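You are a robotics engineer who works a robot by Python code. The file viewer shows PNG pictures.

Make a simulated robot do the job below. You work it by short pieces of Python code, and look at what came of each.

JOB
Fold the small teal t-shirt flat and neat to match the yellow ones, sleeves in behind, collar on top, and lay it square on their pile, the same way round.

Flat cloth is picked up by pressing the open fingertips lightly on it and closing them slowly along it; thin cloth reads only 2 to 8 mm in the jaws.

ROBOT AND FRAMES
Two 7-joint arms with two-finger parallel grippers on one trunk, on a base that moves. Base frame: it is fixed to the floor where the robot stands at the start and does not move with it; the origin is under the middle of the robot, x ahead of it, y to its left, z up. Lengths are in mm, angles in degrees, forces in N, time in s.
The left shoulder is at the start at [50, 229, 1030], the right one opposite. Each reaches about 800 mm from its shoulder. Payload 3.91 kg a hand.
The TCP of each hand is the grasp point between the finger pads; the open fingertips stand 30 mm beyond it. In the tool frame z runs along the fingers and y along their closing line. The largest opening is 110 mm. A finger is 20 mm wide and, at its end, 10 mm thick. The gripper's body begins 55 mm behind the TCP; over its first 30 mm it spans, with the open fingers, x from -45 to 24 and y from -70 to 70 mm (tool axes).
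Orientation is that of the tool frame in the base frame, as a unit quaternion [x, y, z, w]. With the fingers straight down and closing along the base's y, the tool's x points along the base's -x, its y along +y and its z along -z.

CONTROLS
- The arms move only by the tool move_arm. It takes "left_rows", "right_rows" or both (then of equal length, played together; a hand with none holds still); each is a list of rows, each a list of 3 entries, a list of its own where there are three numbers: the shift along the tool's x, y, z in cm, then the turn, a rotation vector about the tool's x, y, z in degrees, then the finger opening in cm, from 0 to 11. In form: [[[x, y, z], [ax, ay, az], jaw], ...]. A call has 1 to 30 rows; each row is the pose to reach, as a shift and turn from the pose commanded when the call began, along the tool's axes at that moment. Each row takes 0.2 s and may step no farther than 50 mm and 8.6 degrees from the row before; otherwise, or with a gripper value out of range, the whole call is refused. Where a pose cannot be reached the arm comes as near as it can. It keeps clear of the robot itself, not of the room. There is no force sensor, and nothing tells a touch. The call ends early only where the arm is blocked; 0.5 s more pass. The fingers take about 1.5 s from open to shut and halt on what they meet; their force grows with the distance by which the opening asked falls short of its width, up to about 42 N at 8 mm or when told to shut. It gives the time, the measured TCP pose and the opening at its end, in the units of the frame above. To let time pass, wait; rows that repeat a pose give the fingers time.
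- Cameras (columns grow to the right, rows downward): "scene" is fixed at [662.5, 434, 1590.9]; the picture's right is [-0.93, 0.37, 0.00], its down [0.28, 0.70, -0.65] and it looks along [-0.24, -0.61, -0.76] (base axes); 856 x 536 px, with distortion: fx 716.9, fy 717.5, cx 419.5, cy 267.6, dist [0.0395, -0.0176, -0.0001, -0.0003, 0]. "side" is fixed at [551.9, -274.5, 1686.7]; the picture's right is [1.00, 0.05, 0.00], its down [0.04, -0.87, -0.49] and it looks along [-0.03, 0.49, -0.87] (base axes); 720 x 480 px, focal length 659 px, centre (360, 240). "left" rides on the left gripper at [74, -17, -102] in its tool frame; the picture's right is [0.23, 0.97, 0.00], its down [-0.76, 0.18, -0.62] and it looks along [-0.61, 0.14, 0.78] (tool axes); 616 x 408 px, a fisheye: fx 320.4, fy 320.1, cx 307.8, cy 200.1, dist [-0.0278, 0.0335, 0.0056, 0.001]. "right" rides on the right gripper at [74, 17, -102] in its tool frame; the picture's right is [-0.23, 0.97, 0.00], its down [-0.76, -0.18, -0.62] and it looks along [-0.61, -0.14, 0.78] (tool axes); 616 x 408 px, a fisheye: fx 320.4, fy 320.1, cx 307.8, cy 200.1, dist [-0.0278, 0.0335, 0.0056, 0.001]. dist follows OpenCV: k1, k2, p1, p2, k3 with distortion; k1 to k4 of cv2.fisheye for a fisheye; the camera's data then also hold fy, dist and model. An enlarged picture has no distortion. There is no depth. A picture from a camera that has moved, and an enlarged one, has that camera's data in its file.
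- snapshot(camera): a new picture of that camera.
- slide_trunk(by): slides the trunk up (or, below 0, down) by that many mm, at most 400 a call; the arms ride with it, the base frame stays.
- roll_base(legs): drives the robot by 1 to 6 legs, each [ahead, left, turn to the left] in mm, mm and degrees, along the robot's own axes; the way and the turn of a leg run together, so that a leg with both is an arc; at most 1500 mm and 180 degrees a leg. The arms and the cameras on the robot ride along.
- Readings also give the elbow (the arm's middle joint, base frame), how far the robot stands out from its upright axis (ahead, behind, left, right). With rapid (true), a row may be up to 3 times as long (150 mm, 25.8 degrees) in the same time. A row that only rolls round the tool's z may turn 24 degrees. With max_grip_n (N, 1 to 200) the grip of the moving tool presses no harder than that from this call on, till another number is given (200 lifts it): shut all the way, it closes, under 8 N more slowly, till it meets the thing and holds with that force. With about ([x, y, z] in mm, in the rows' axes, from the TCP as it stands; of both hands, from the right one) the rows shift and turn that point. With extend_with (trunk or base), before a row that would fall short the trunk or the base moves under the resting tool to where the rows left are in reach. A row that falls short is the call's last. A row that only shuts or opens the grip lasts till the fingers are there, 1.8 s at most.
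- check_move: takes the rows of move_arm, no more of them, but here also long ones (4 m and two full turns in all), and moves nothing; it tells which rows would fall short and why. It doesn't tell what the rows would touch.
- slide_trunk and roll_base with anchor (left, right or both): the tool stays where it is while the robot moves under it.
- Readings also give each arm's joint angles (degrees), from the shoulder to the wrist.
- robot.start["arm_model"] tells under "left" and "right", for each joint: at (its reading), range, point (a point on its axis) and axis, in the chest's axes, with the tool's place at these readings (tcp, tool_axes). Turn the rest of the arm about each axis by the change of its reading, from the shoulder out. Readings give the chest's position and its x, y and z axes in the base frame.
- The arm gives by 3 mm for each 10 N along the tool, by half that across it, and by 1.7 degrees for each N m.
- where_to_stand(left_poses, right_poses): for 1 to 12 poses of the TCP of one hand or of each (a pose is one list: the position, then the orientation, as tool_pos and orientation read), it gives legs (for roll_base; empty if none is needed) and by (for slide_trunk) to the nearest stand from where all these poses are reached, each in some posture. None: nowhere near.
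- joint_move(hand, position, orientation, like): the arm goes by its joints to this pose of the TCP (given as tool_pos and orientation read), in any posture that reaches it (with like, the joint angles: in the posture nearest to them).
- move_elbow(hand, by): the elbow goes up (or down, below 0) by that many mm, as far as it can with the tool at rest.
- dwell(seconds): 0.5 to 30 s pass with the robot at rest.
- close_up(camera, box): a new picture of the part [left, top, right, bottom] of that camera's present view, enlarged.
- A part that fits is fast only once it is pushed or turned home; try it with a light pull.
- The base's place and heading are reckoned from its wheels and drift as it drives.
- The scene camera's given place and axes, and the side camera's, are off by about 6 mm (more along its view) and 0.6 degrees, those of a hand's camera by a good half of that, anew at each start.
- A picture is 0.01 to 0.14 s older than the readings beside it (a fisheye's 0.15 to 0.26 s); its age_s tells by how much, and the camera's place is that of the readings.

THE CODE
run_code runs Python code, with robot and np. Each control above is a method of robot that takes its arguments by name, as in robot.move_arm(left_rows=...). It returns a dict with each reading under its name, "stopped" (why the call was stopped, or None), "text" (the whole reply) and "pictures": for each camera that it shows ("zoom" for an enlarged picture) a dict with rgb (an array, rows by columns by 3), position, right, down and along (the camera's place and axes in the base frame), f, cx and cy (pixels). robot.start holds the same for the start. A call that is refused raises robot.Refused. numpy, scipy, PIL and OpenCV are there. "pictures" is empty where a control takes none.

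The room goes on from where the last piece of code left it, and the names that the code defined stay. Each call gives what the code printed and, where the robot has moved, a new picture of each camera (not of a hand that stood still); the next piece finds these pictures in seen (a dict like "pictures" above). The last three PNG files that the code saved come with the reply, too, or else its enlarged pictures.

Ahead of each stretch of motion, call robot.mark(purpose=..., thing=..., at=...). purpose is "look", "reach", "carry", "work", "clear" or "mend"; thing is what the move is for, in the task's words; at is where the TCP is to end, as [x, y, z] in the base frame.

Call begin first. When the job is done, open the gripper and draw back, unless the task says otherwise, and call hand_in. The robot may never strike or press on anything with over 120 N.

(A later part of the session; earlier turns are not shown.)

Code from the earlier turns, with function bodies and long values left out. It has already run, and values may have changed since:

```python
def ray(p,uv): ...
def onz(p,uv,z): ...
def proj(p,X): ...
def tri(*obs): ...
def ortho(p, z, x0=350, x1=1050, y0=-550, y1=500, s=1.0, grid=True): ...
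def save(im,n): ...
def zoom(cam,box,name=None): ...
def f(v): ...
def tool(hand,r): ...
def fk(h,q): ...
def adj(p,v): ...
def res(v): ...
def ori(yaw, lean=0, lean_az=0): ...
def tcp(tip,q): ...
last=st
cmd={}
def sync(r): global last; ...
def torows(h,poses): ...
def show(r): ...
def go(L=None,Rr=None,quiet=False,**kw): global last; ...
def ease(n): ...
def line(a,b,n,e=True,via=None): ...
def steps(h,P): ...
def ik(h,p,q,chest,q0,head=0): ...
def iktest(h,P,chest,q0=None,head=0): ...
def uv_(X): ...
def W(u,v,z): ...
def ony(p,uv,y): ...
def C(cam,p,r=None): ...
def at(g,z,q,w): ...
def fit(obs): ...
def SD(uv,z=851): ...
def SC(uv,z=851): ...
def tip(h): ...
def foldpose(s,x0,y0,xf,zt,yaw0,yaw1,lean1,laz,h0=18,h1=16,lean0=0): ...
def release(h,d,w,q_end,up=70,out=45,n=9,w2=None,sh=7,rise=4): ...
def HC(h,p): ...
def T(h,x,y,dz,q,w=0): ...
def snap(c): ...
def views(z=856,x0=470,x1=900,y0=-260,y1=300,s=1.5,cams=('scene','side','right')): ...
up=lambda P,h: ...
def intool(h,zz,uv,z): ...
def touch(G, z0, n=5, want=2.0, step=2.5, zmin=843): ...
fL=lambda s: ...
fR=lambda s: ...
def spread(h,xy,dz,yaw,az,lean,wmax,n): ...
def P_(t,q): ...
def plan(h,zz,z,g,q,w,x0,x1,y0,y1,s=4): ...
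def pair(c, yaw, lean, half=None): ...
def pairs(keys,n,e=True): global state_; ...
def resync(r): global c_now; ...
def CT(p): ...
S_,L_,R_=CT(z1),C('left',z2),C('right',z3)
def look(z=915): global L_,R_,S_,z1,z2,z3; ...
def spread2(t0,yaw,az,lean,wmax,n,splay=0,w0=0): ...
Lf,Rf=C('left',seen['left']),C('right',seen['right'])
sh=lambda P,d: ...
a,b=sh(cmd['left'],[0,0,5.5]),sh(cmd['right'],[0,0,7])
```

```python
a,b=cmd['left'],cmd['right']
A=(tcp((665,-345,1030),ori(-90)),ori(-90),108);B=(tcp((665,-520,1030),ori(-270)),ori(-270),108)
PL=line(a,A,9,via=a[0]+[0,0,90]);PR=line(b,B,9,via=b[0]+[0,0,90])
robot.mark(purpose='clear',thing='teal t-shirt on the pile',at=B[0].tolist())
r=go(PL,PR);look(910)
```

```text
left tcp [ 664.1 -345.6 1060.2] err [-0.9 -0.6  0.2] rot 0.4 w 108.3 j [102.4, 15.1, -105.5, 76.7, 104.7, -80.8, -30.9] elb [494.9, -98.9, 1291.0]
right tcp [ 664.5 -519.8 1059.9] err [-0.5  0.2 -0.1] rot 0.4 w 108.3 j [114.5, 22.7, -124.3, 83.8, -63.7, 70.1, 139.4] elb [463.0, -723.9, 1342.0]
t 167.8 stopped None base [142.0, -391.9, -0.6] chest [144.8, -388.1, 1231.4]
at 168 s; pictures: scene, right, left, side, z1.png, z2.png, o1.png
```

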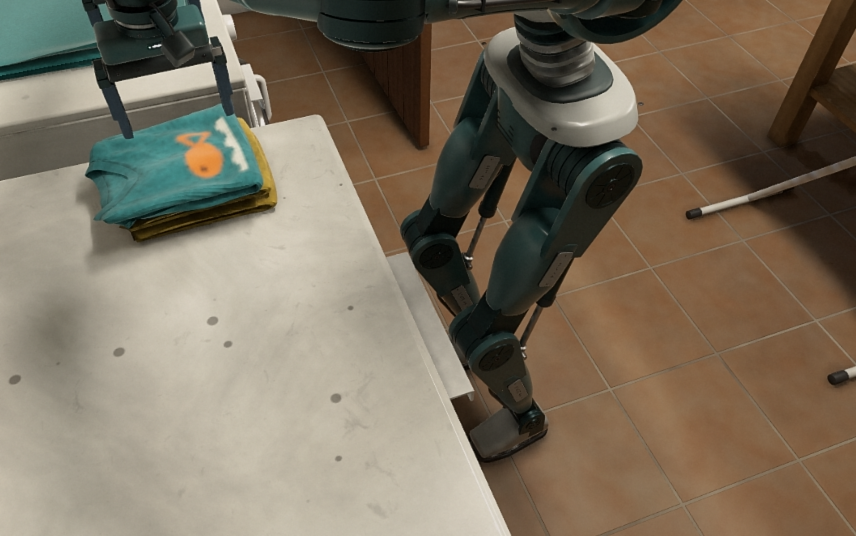

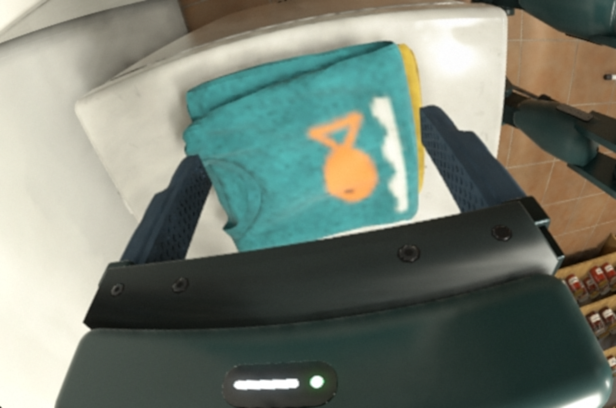

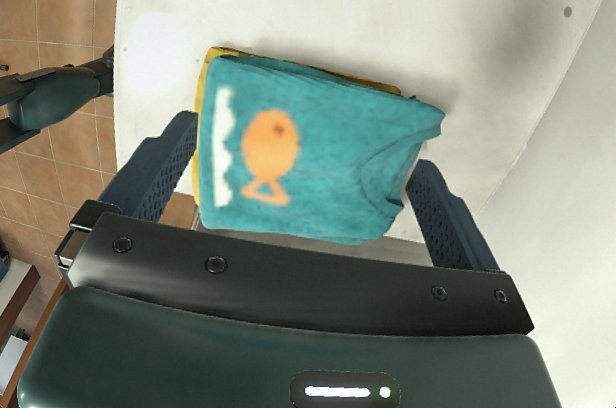

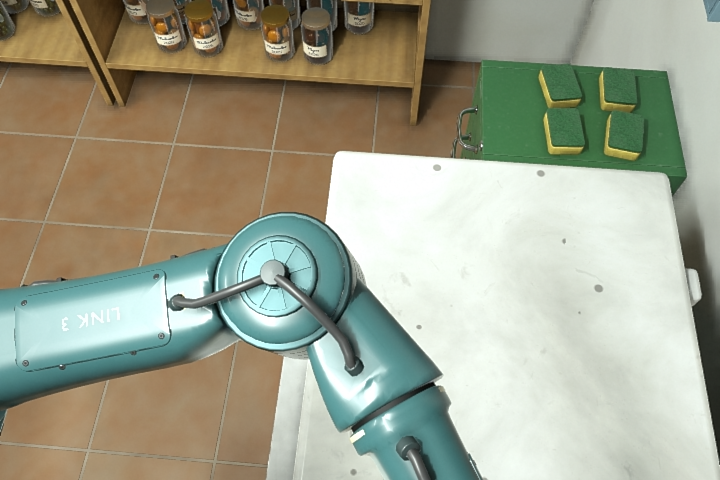

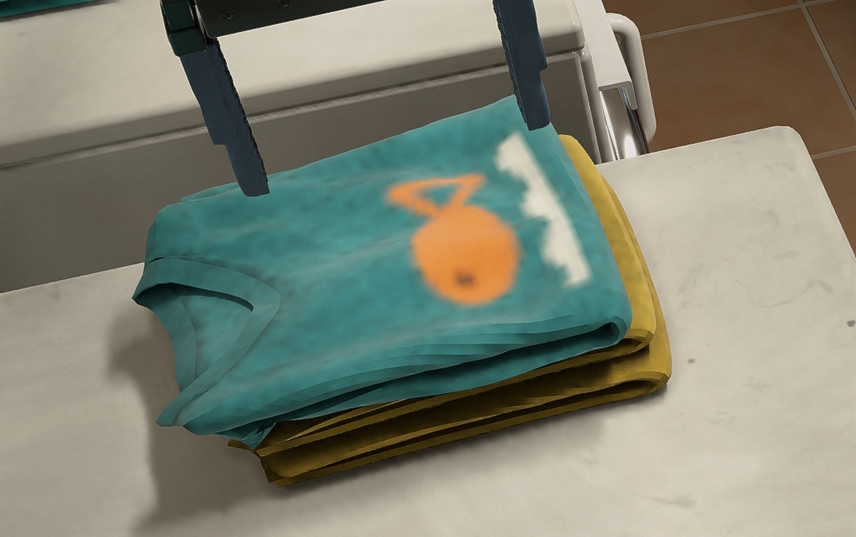

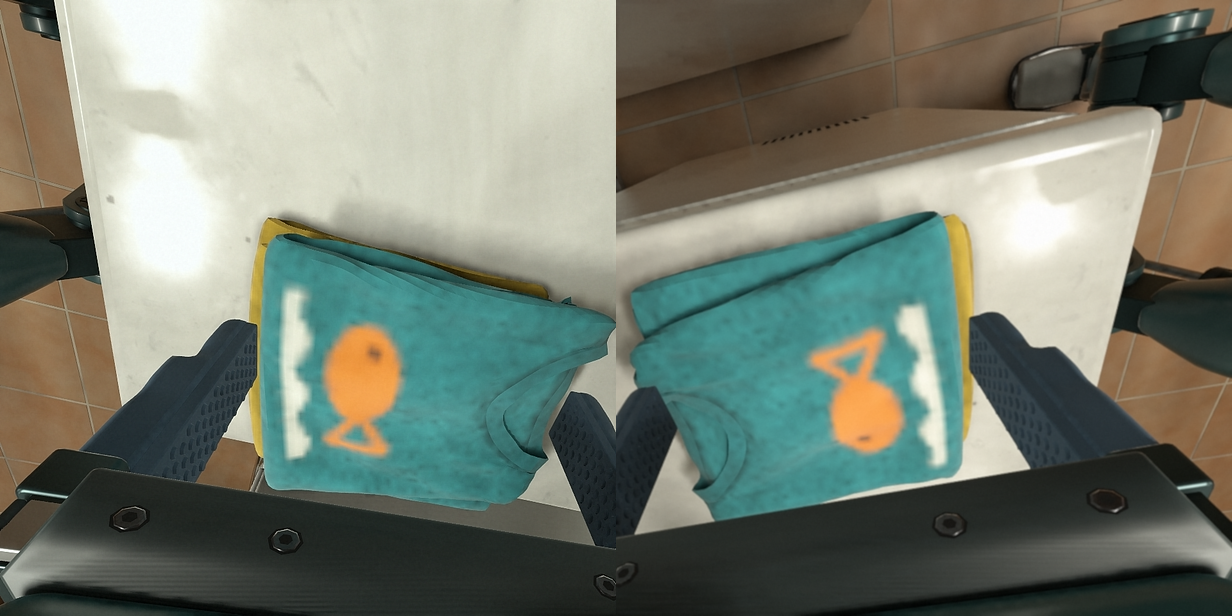

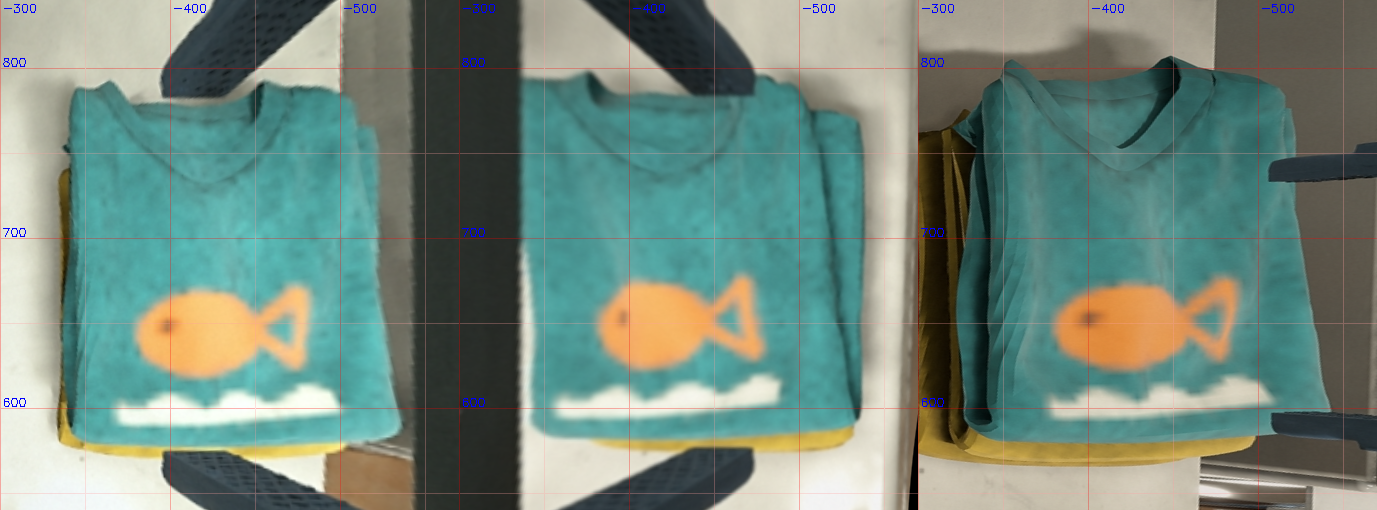

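```python
zS=zoom('scene',[75,95,290,250],'z1.png');zL=zoom('left',[175,30,465,260],'z2.png');zR=zoom('right',[165,25,445,265],'z3.png')
```

```text
at 168 s; pictures: z1.png, z2.png, z3.png
```

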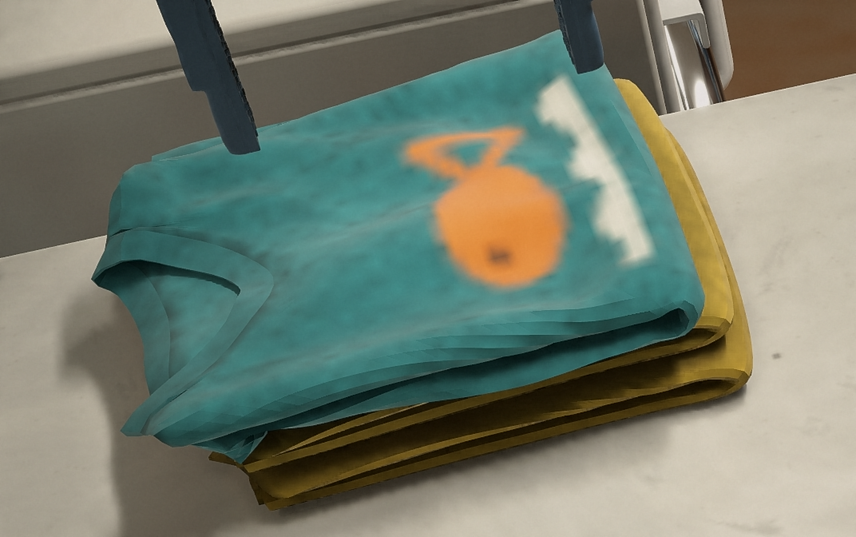

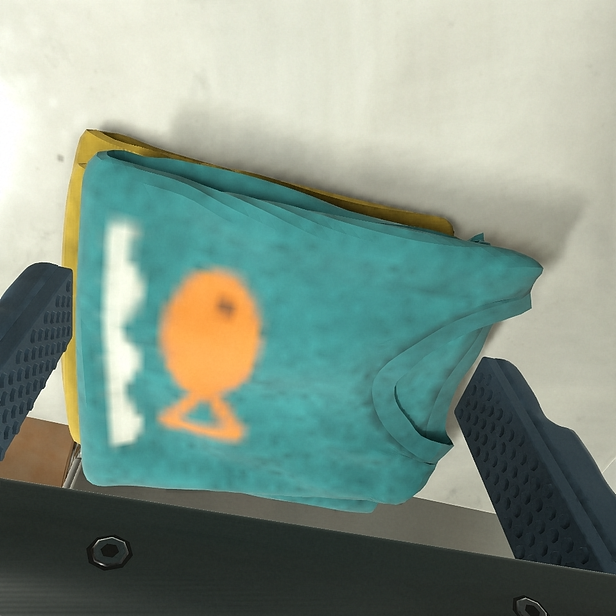

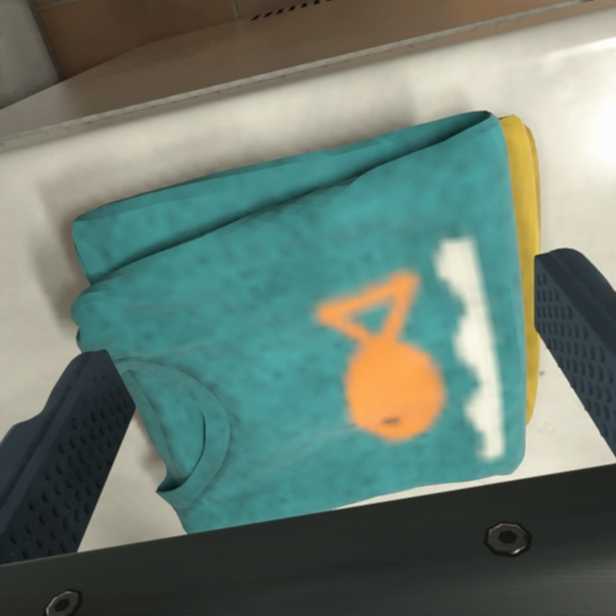

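```python
S_,L_,R_=CT(zS),C('left',zL),C('right',zR)
for n,o in (('teal fold +y',[(S_,(700,310)),(L_,(92,157))]),('teal fold -y',[(L_,(90,480)),(R_,(497,118))]),
 ('collar pt +y',[(S_,(121,432)),(L_,(531,308)),(R_,(158,491))]),('collar pt -y',[(S_,(92,279)),(L_,(453,446))]),
 ('shoulder +y',[(S_,(170,446)),(L_,(542,266))]),('shoulder -y',[(S_,(125,172)),(L_,(408,500)),(R_,(74,305))]),
 ('hem -y',[(S_,(152,158)),(L_,(373,511)),(R_,(74,220))]),('hem +y',[(S_,(242,463)),(L_,(484,232))]),
 ('neck V',[(S_,(240,292)),(L_,(395,392)),(R_,(204,425))]),('eye',[(S_,(499,256)),(L_,(226,307)),(R_,(391,421))]),('tail',[(S_,(524,131)),(L_,(159,423)),(R_,(416,273))]),('tail2',[(S_,(402,157)),(L_,(244,440)),(R_,(317,315))]),
 ('yellow top fold -y',[(S_,(624,80)),(R_,(516,116))]),('yellow top fold +y',[(S_,(729,322)),(L_,(81,166))]),('yellow low +y',[(S_,(749,378)),(L_,(88,131))]),('yellow low shoulder',[(S_,(270,509)),(L_,(452,222))])):
    print(n,*tri(*o))
```

```text
teal fold +y [ 582.9 -346.4  903.6] [1.0, 1.0]
teal fold -y [ 588.9 -531.6  910.9] [1.5, 1.5]
collar pt +y [ 804.1 -367.6  898.4] [3.5, 3.3, 1.7]
collar pt -y [ 810.2 -474.6  886.9] [2.5, 2.5]
shoulder +y [ 790.2 -345.3  905.3] [0.7, 0.7]
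shoulder -y [ 784.3 -500.4  916.2] [2.8, 2.5, 0.4]
hem -y [ 775.1 -531.8  897.9] [3.4, 2.3, 1.1]
hem +y [ 766.2 -342.2  888.6] [1.9, 1.9]
neck V [ 750.  -420.8  912.2] [4.7, 5.9, 2.7]
eye [ 651.3 -397.4  912.6] [1.2, 2.4, 1.2]
tail [ 626.7 -476.7  910.8] [0.6, 2.4, 2.0]
tail2 [ 675.7 -470.8  917.8] [2.8, 3.4, 0.8]
yellow top fold -y [ 577.1 -525.3  888.1] [0.2, 0.2]
yellow top fold +y [ 572.1 -357.6  883. ] [0.1, 0.1]
yellow low +y [ 569.3 -348.   859. ] [0.7, 0.7]
yellow low shoulder [ 763.5 -350.7  852.7] [3.0, 3.0]
at 168 s; pictures: none, as the robot has not moved
```

```python
A=spread2((660,-376,902.3),-90,0,3,90,1,splay=-3)[-1];B=spread2((660,-483,906),-270,0,3,90,1,splay=3)[-1]
PL=line(cmd['left'],A,10,via=A[0]+[0,0,70])+line(A,sh(A,[-17,-5,0]),7);PR=line(cmd['right'],B,10,via=B[0]+[0,0,70])+line(B,sh(B,[-17,-5,0]),7)
c=robot.check_move(left_rows=torows('left',PL),right_rows=torows('right',PR))['text'];print(c,steps('left',PL),steps('right',PR))
if c.startswith('every'):
    robot.mark(purpose='carry',thing='square the teal t-shirt on the yellow pile',at=PR[-1][0].tolist())
    r=go(PL,PR);look(910)
```

```text
every row is in reach (np.float64(17.7), np.float64(0.6)) (np.float64(17.5), np.float64(0.6))
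left tcp [ 686.8 -379.9  935.1] err [ 0.4 -0.6  0.5] rot 0.2 w 89.7 j [88.7, 7.2, -109.8, 65.0, 96.6, -67.5, -32.6] elb [505.8, -140.9, 1216.8]
right tcp [ 686.4 -489.8  938.6] err [ 0.  -0.1  0.3] rot 0.3 w 89.3 j [99.9, 16.2, -127.1, 75.3, -70.4, 55.9, 140.7] elb [491.9, -690.1, 1271.1]
t 171.5 stopped None base [142.0, -391.9, -0.6] chest [144.7, -388.0, 1231.0]
at 172 s; pictures: scene, right, left, side, z1.png, z2.png, o1.png
```

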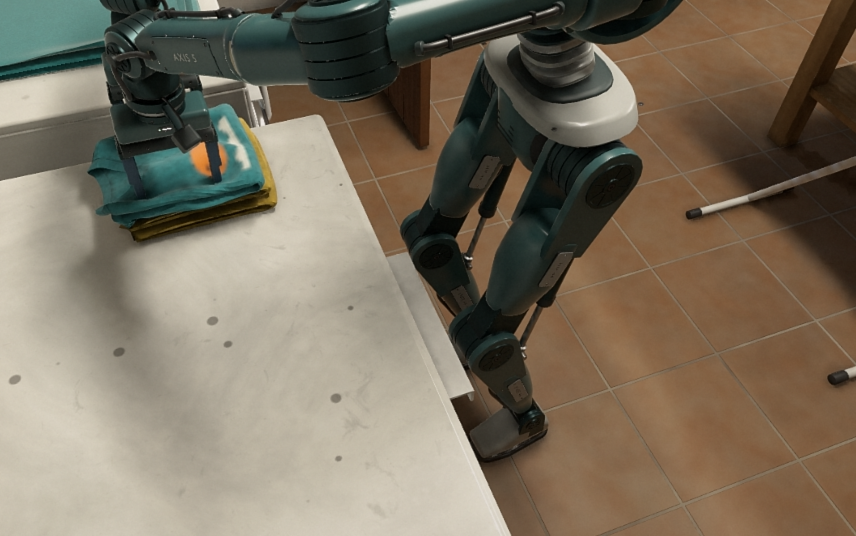

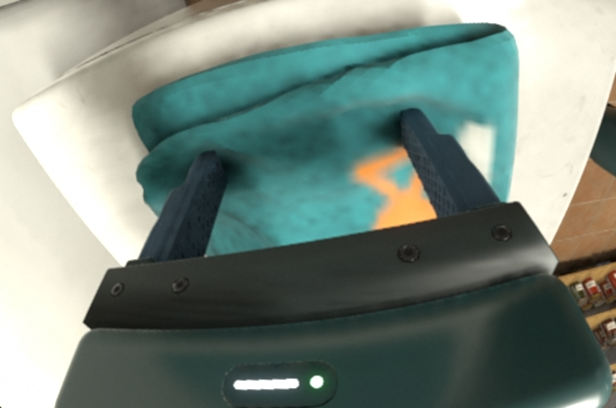

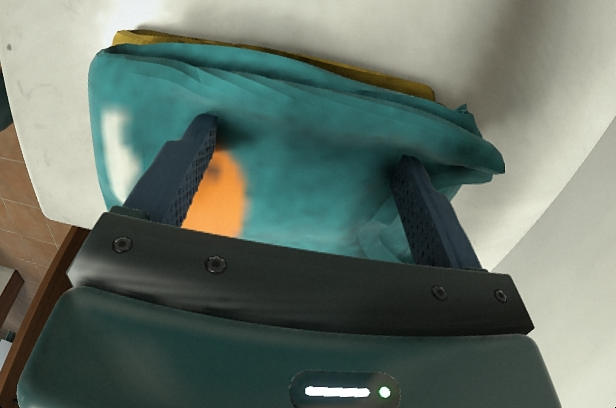

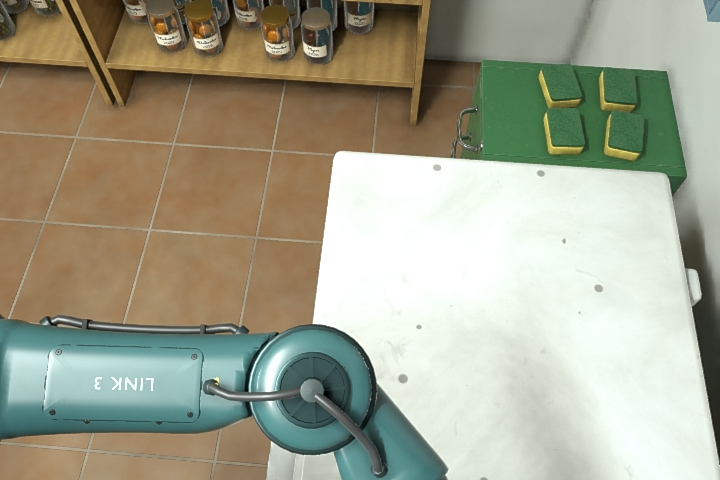

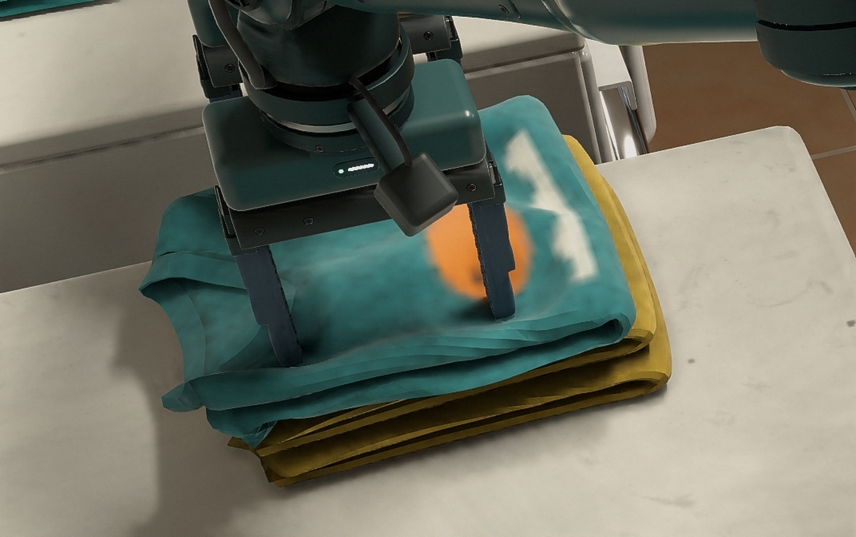

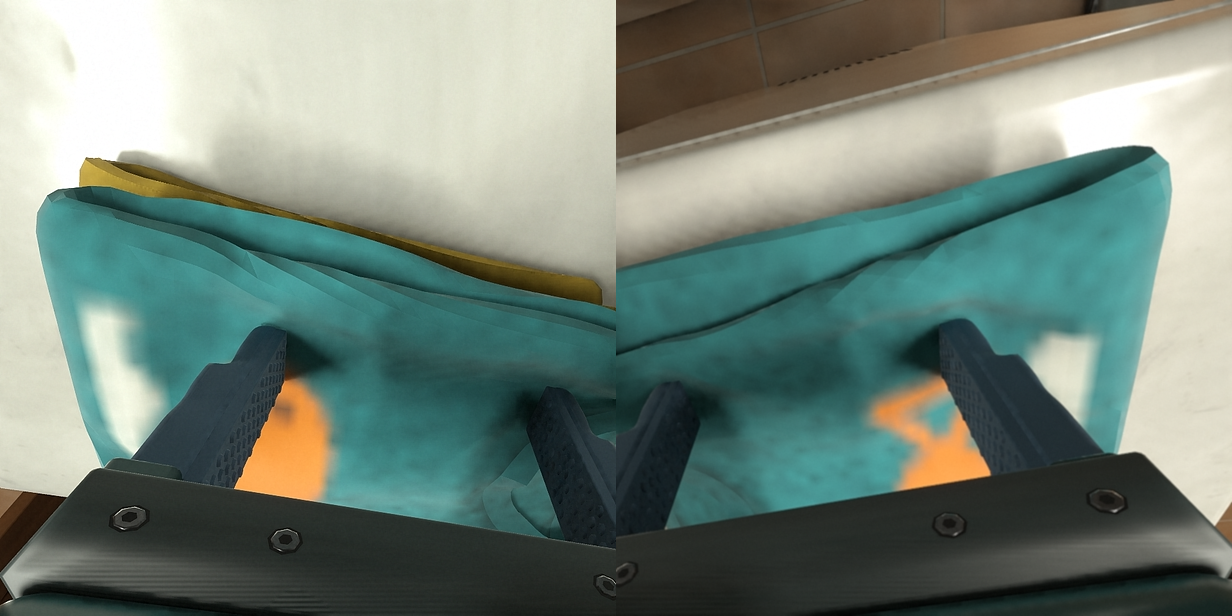

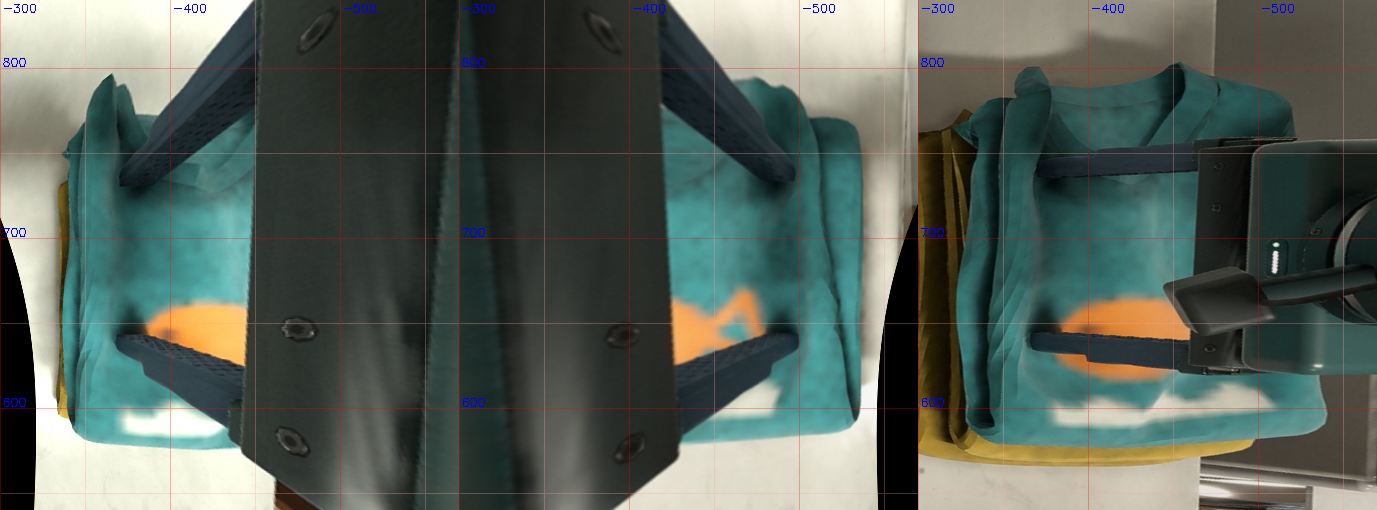

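```python
a,b=cmd['left'],cmd['right']
A=(tcp((640,-325,1050),ori(-90)),ori(-90),108);B=(tcp((640,-540,1050),ori(-270)),ori(-270),108)
PL=line(a,A,10,via=a[0]+[0,0,100]);PR=line(b,B,10,via=b[0]+[0,0,100])
PL=[(p,q,w if i>1 else a[2]) for i,(p,q,w) in enumerate(PL)];PR=[(p,q,w if i>1 else b[2]) for i,(p,q,w) in enumerate(PR)]
robot.mark(purpose='clear',thing='teal t-shirt on the pile',at=B[0].tolist())
r=go(PL,PR)
zS=zoom('scene',[75,85,290,250],'z1.png');zL=zoom('left',[200,30,470,260]);zR=zoom('right',[140,25,420,265])
save(np.hstack([zL['rgb'],zR['rgb']]),'z2.png')
S_,L_,R_=CT(zS),C('left',zL),C('right',zR)
save(np.hstack([ortho(p,908,540,840,-570,-300,s=1.7) for p in(L_,R_,S_)]),'o1.png')
```

```text
left tcp [ 639.6 -325.6 1080.4] err [-0.4 -0.6  0.4] rot 0.1 w 107.5 j [105.8, 20.5, -105.1, 85.6, 105.5, -82.0, -27.6] elb [484.0, -70.9, 1307.0]
right tcp [ 640.4 -539.6 1080.3] err [0.4 0.4 0.3] rot 0.2 w 106.8 j [119.1, 27.9, -124.9, 91.0, -63.3, 71.4, 140.5] elb [444.0, -748.8, 1358.1]
t 174.0 stopped None base [142.0, -391.9, -0.6] chest [144.9, -388.0, 1231.1]
at 174 s; pictures: scene, right, left, side, z1.png, z2.png, o1.png
```

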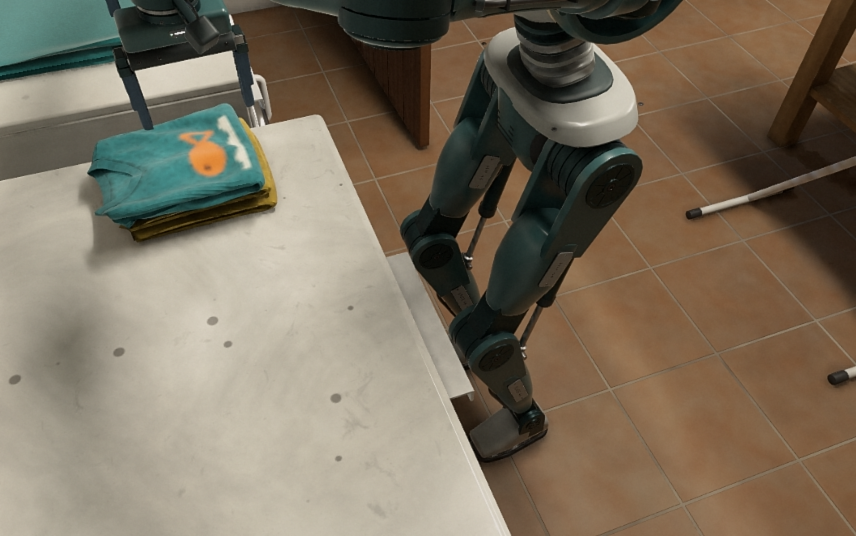

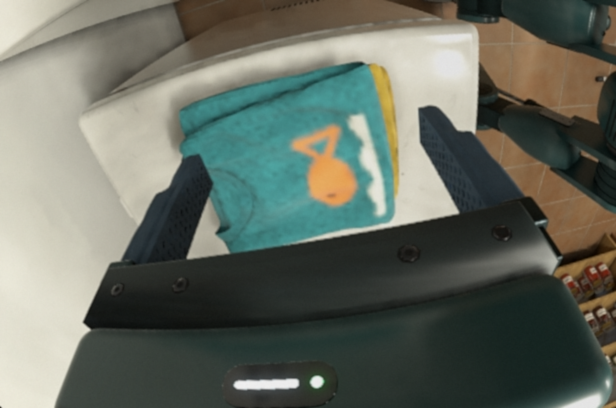

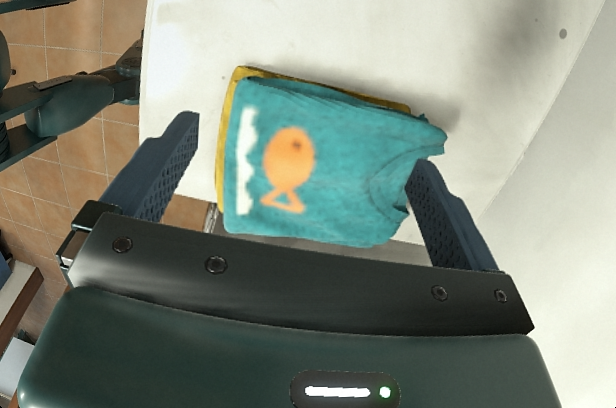

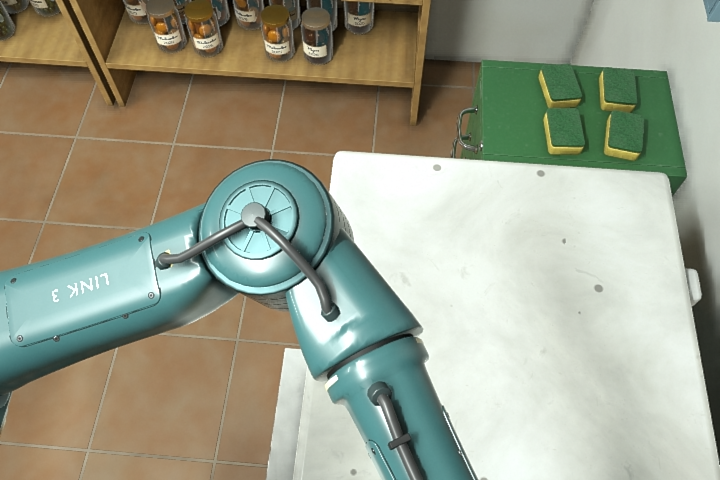

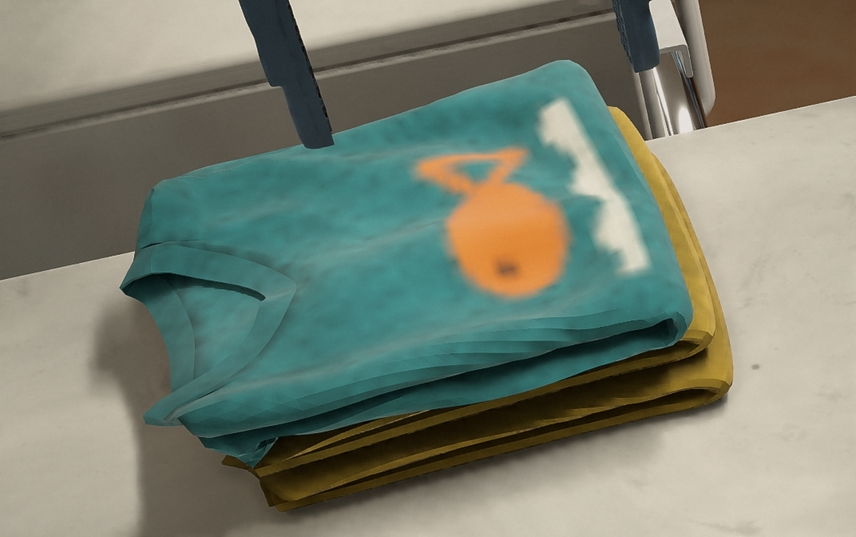

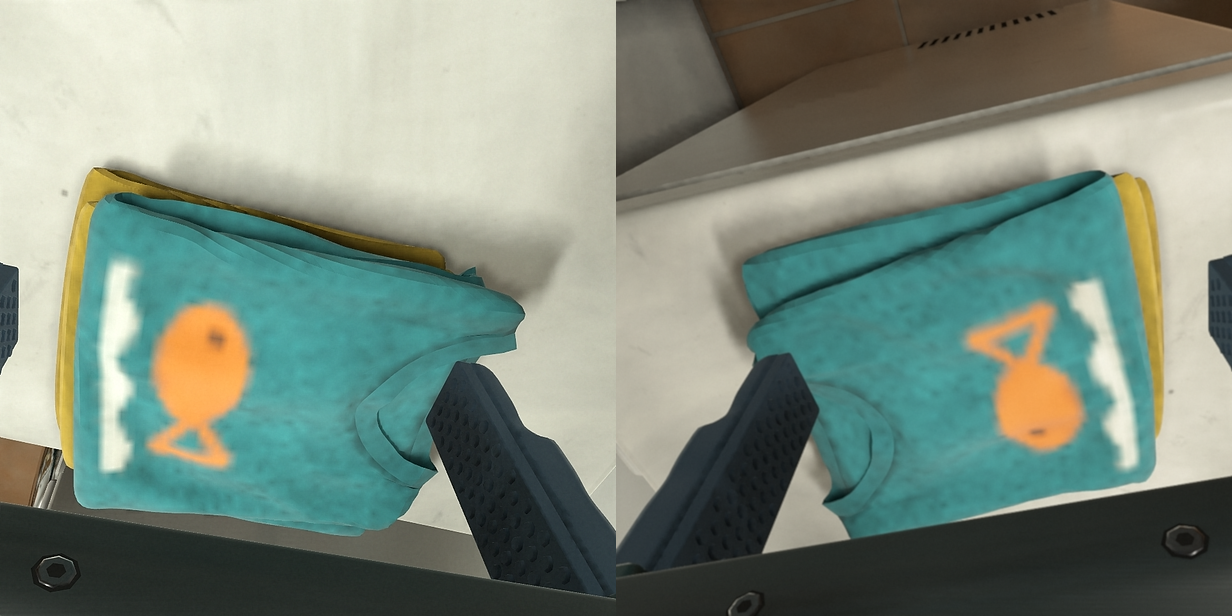

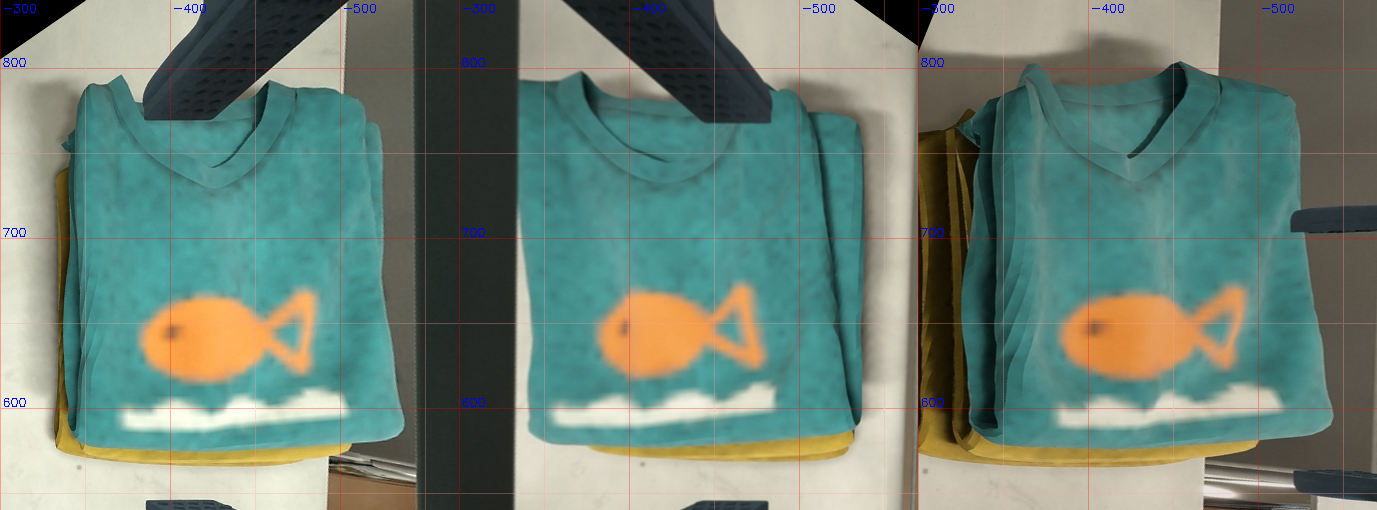

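Request:
hand_in()

```text
Handed in.
```

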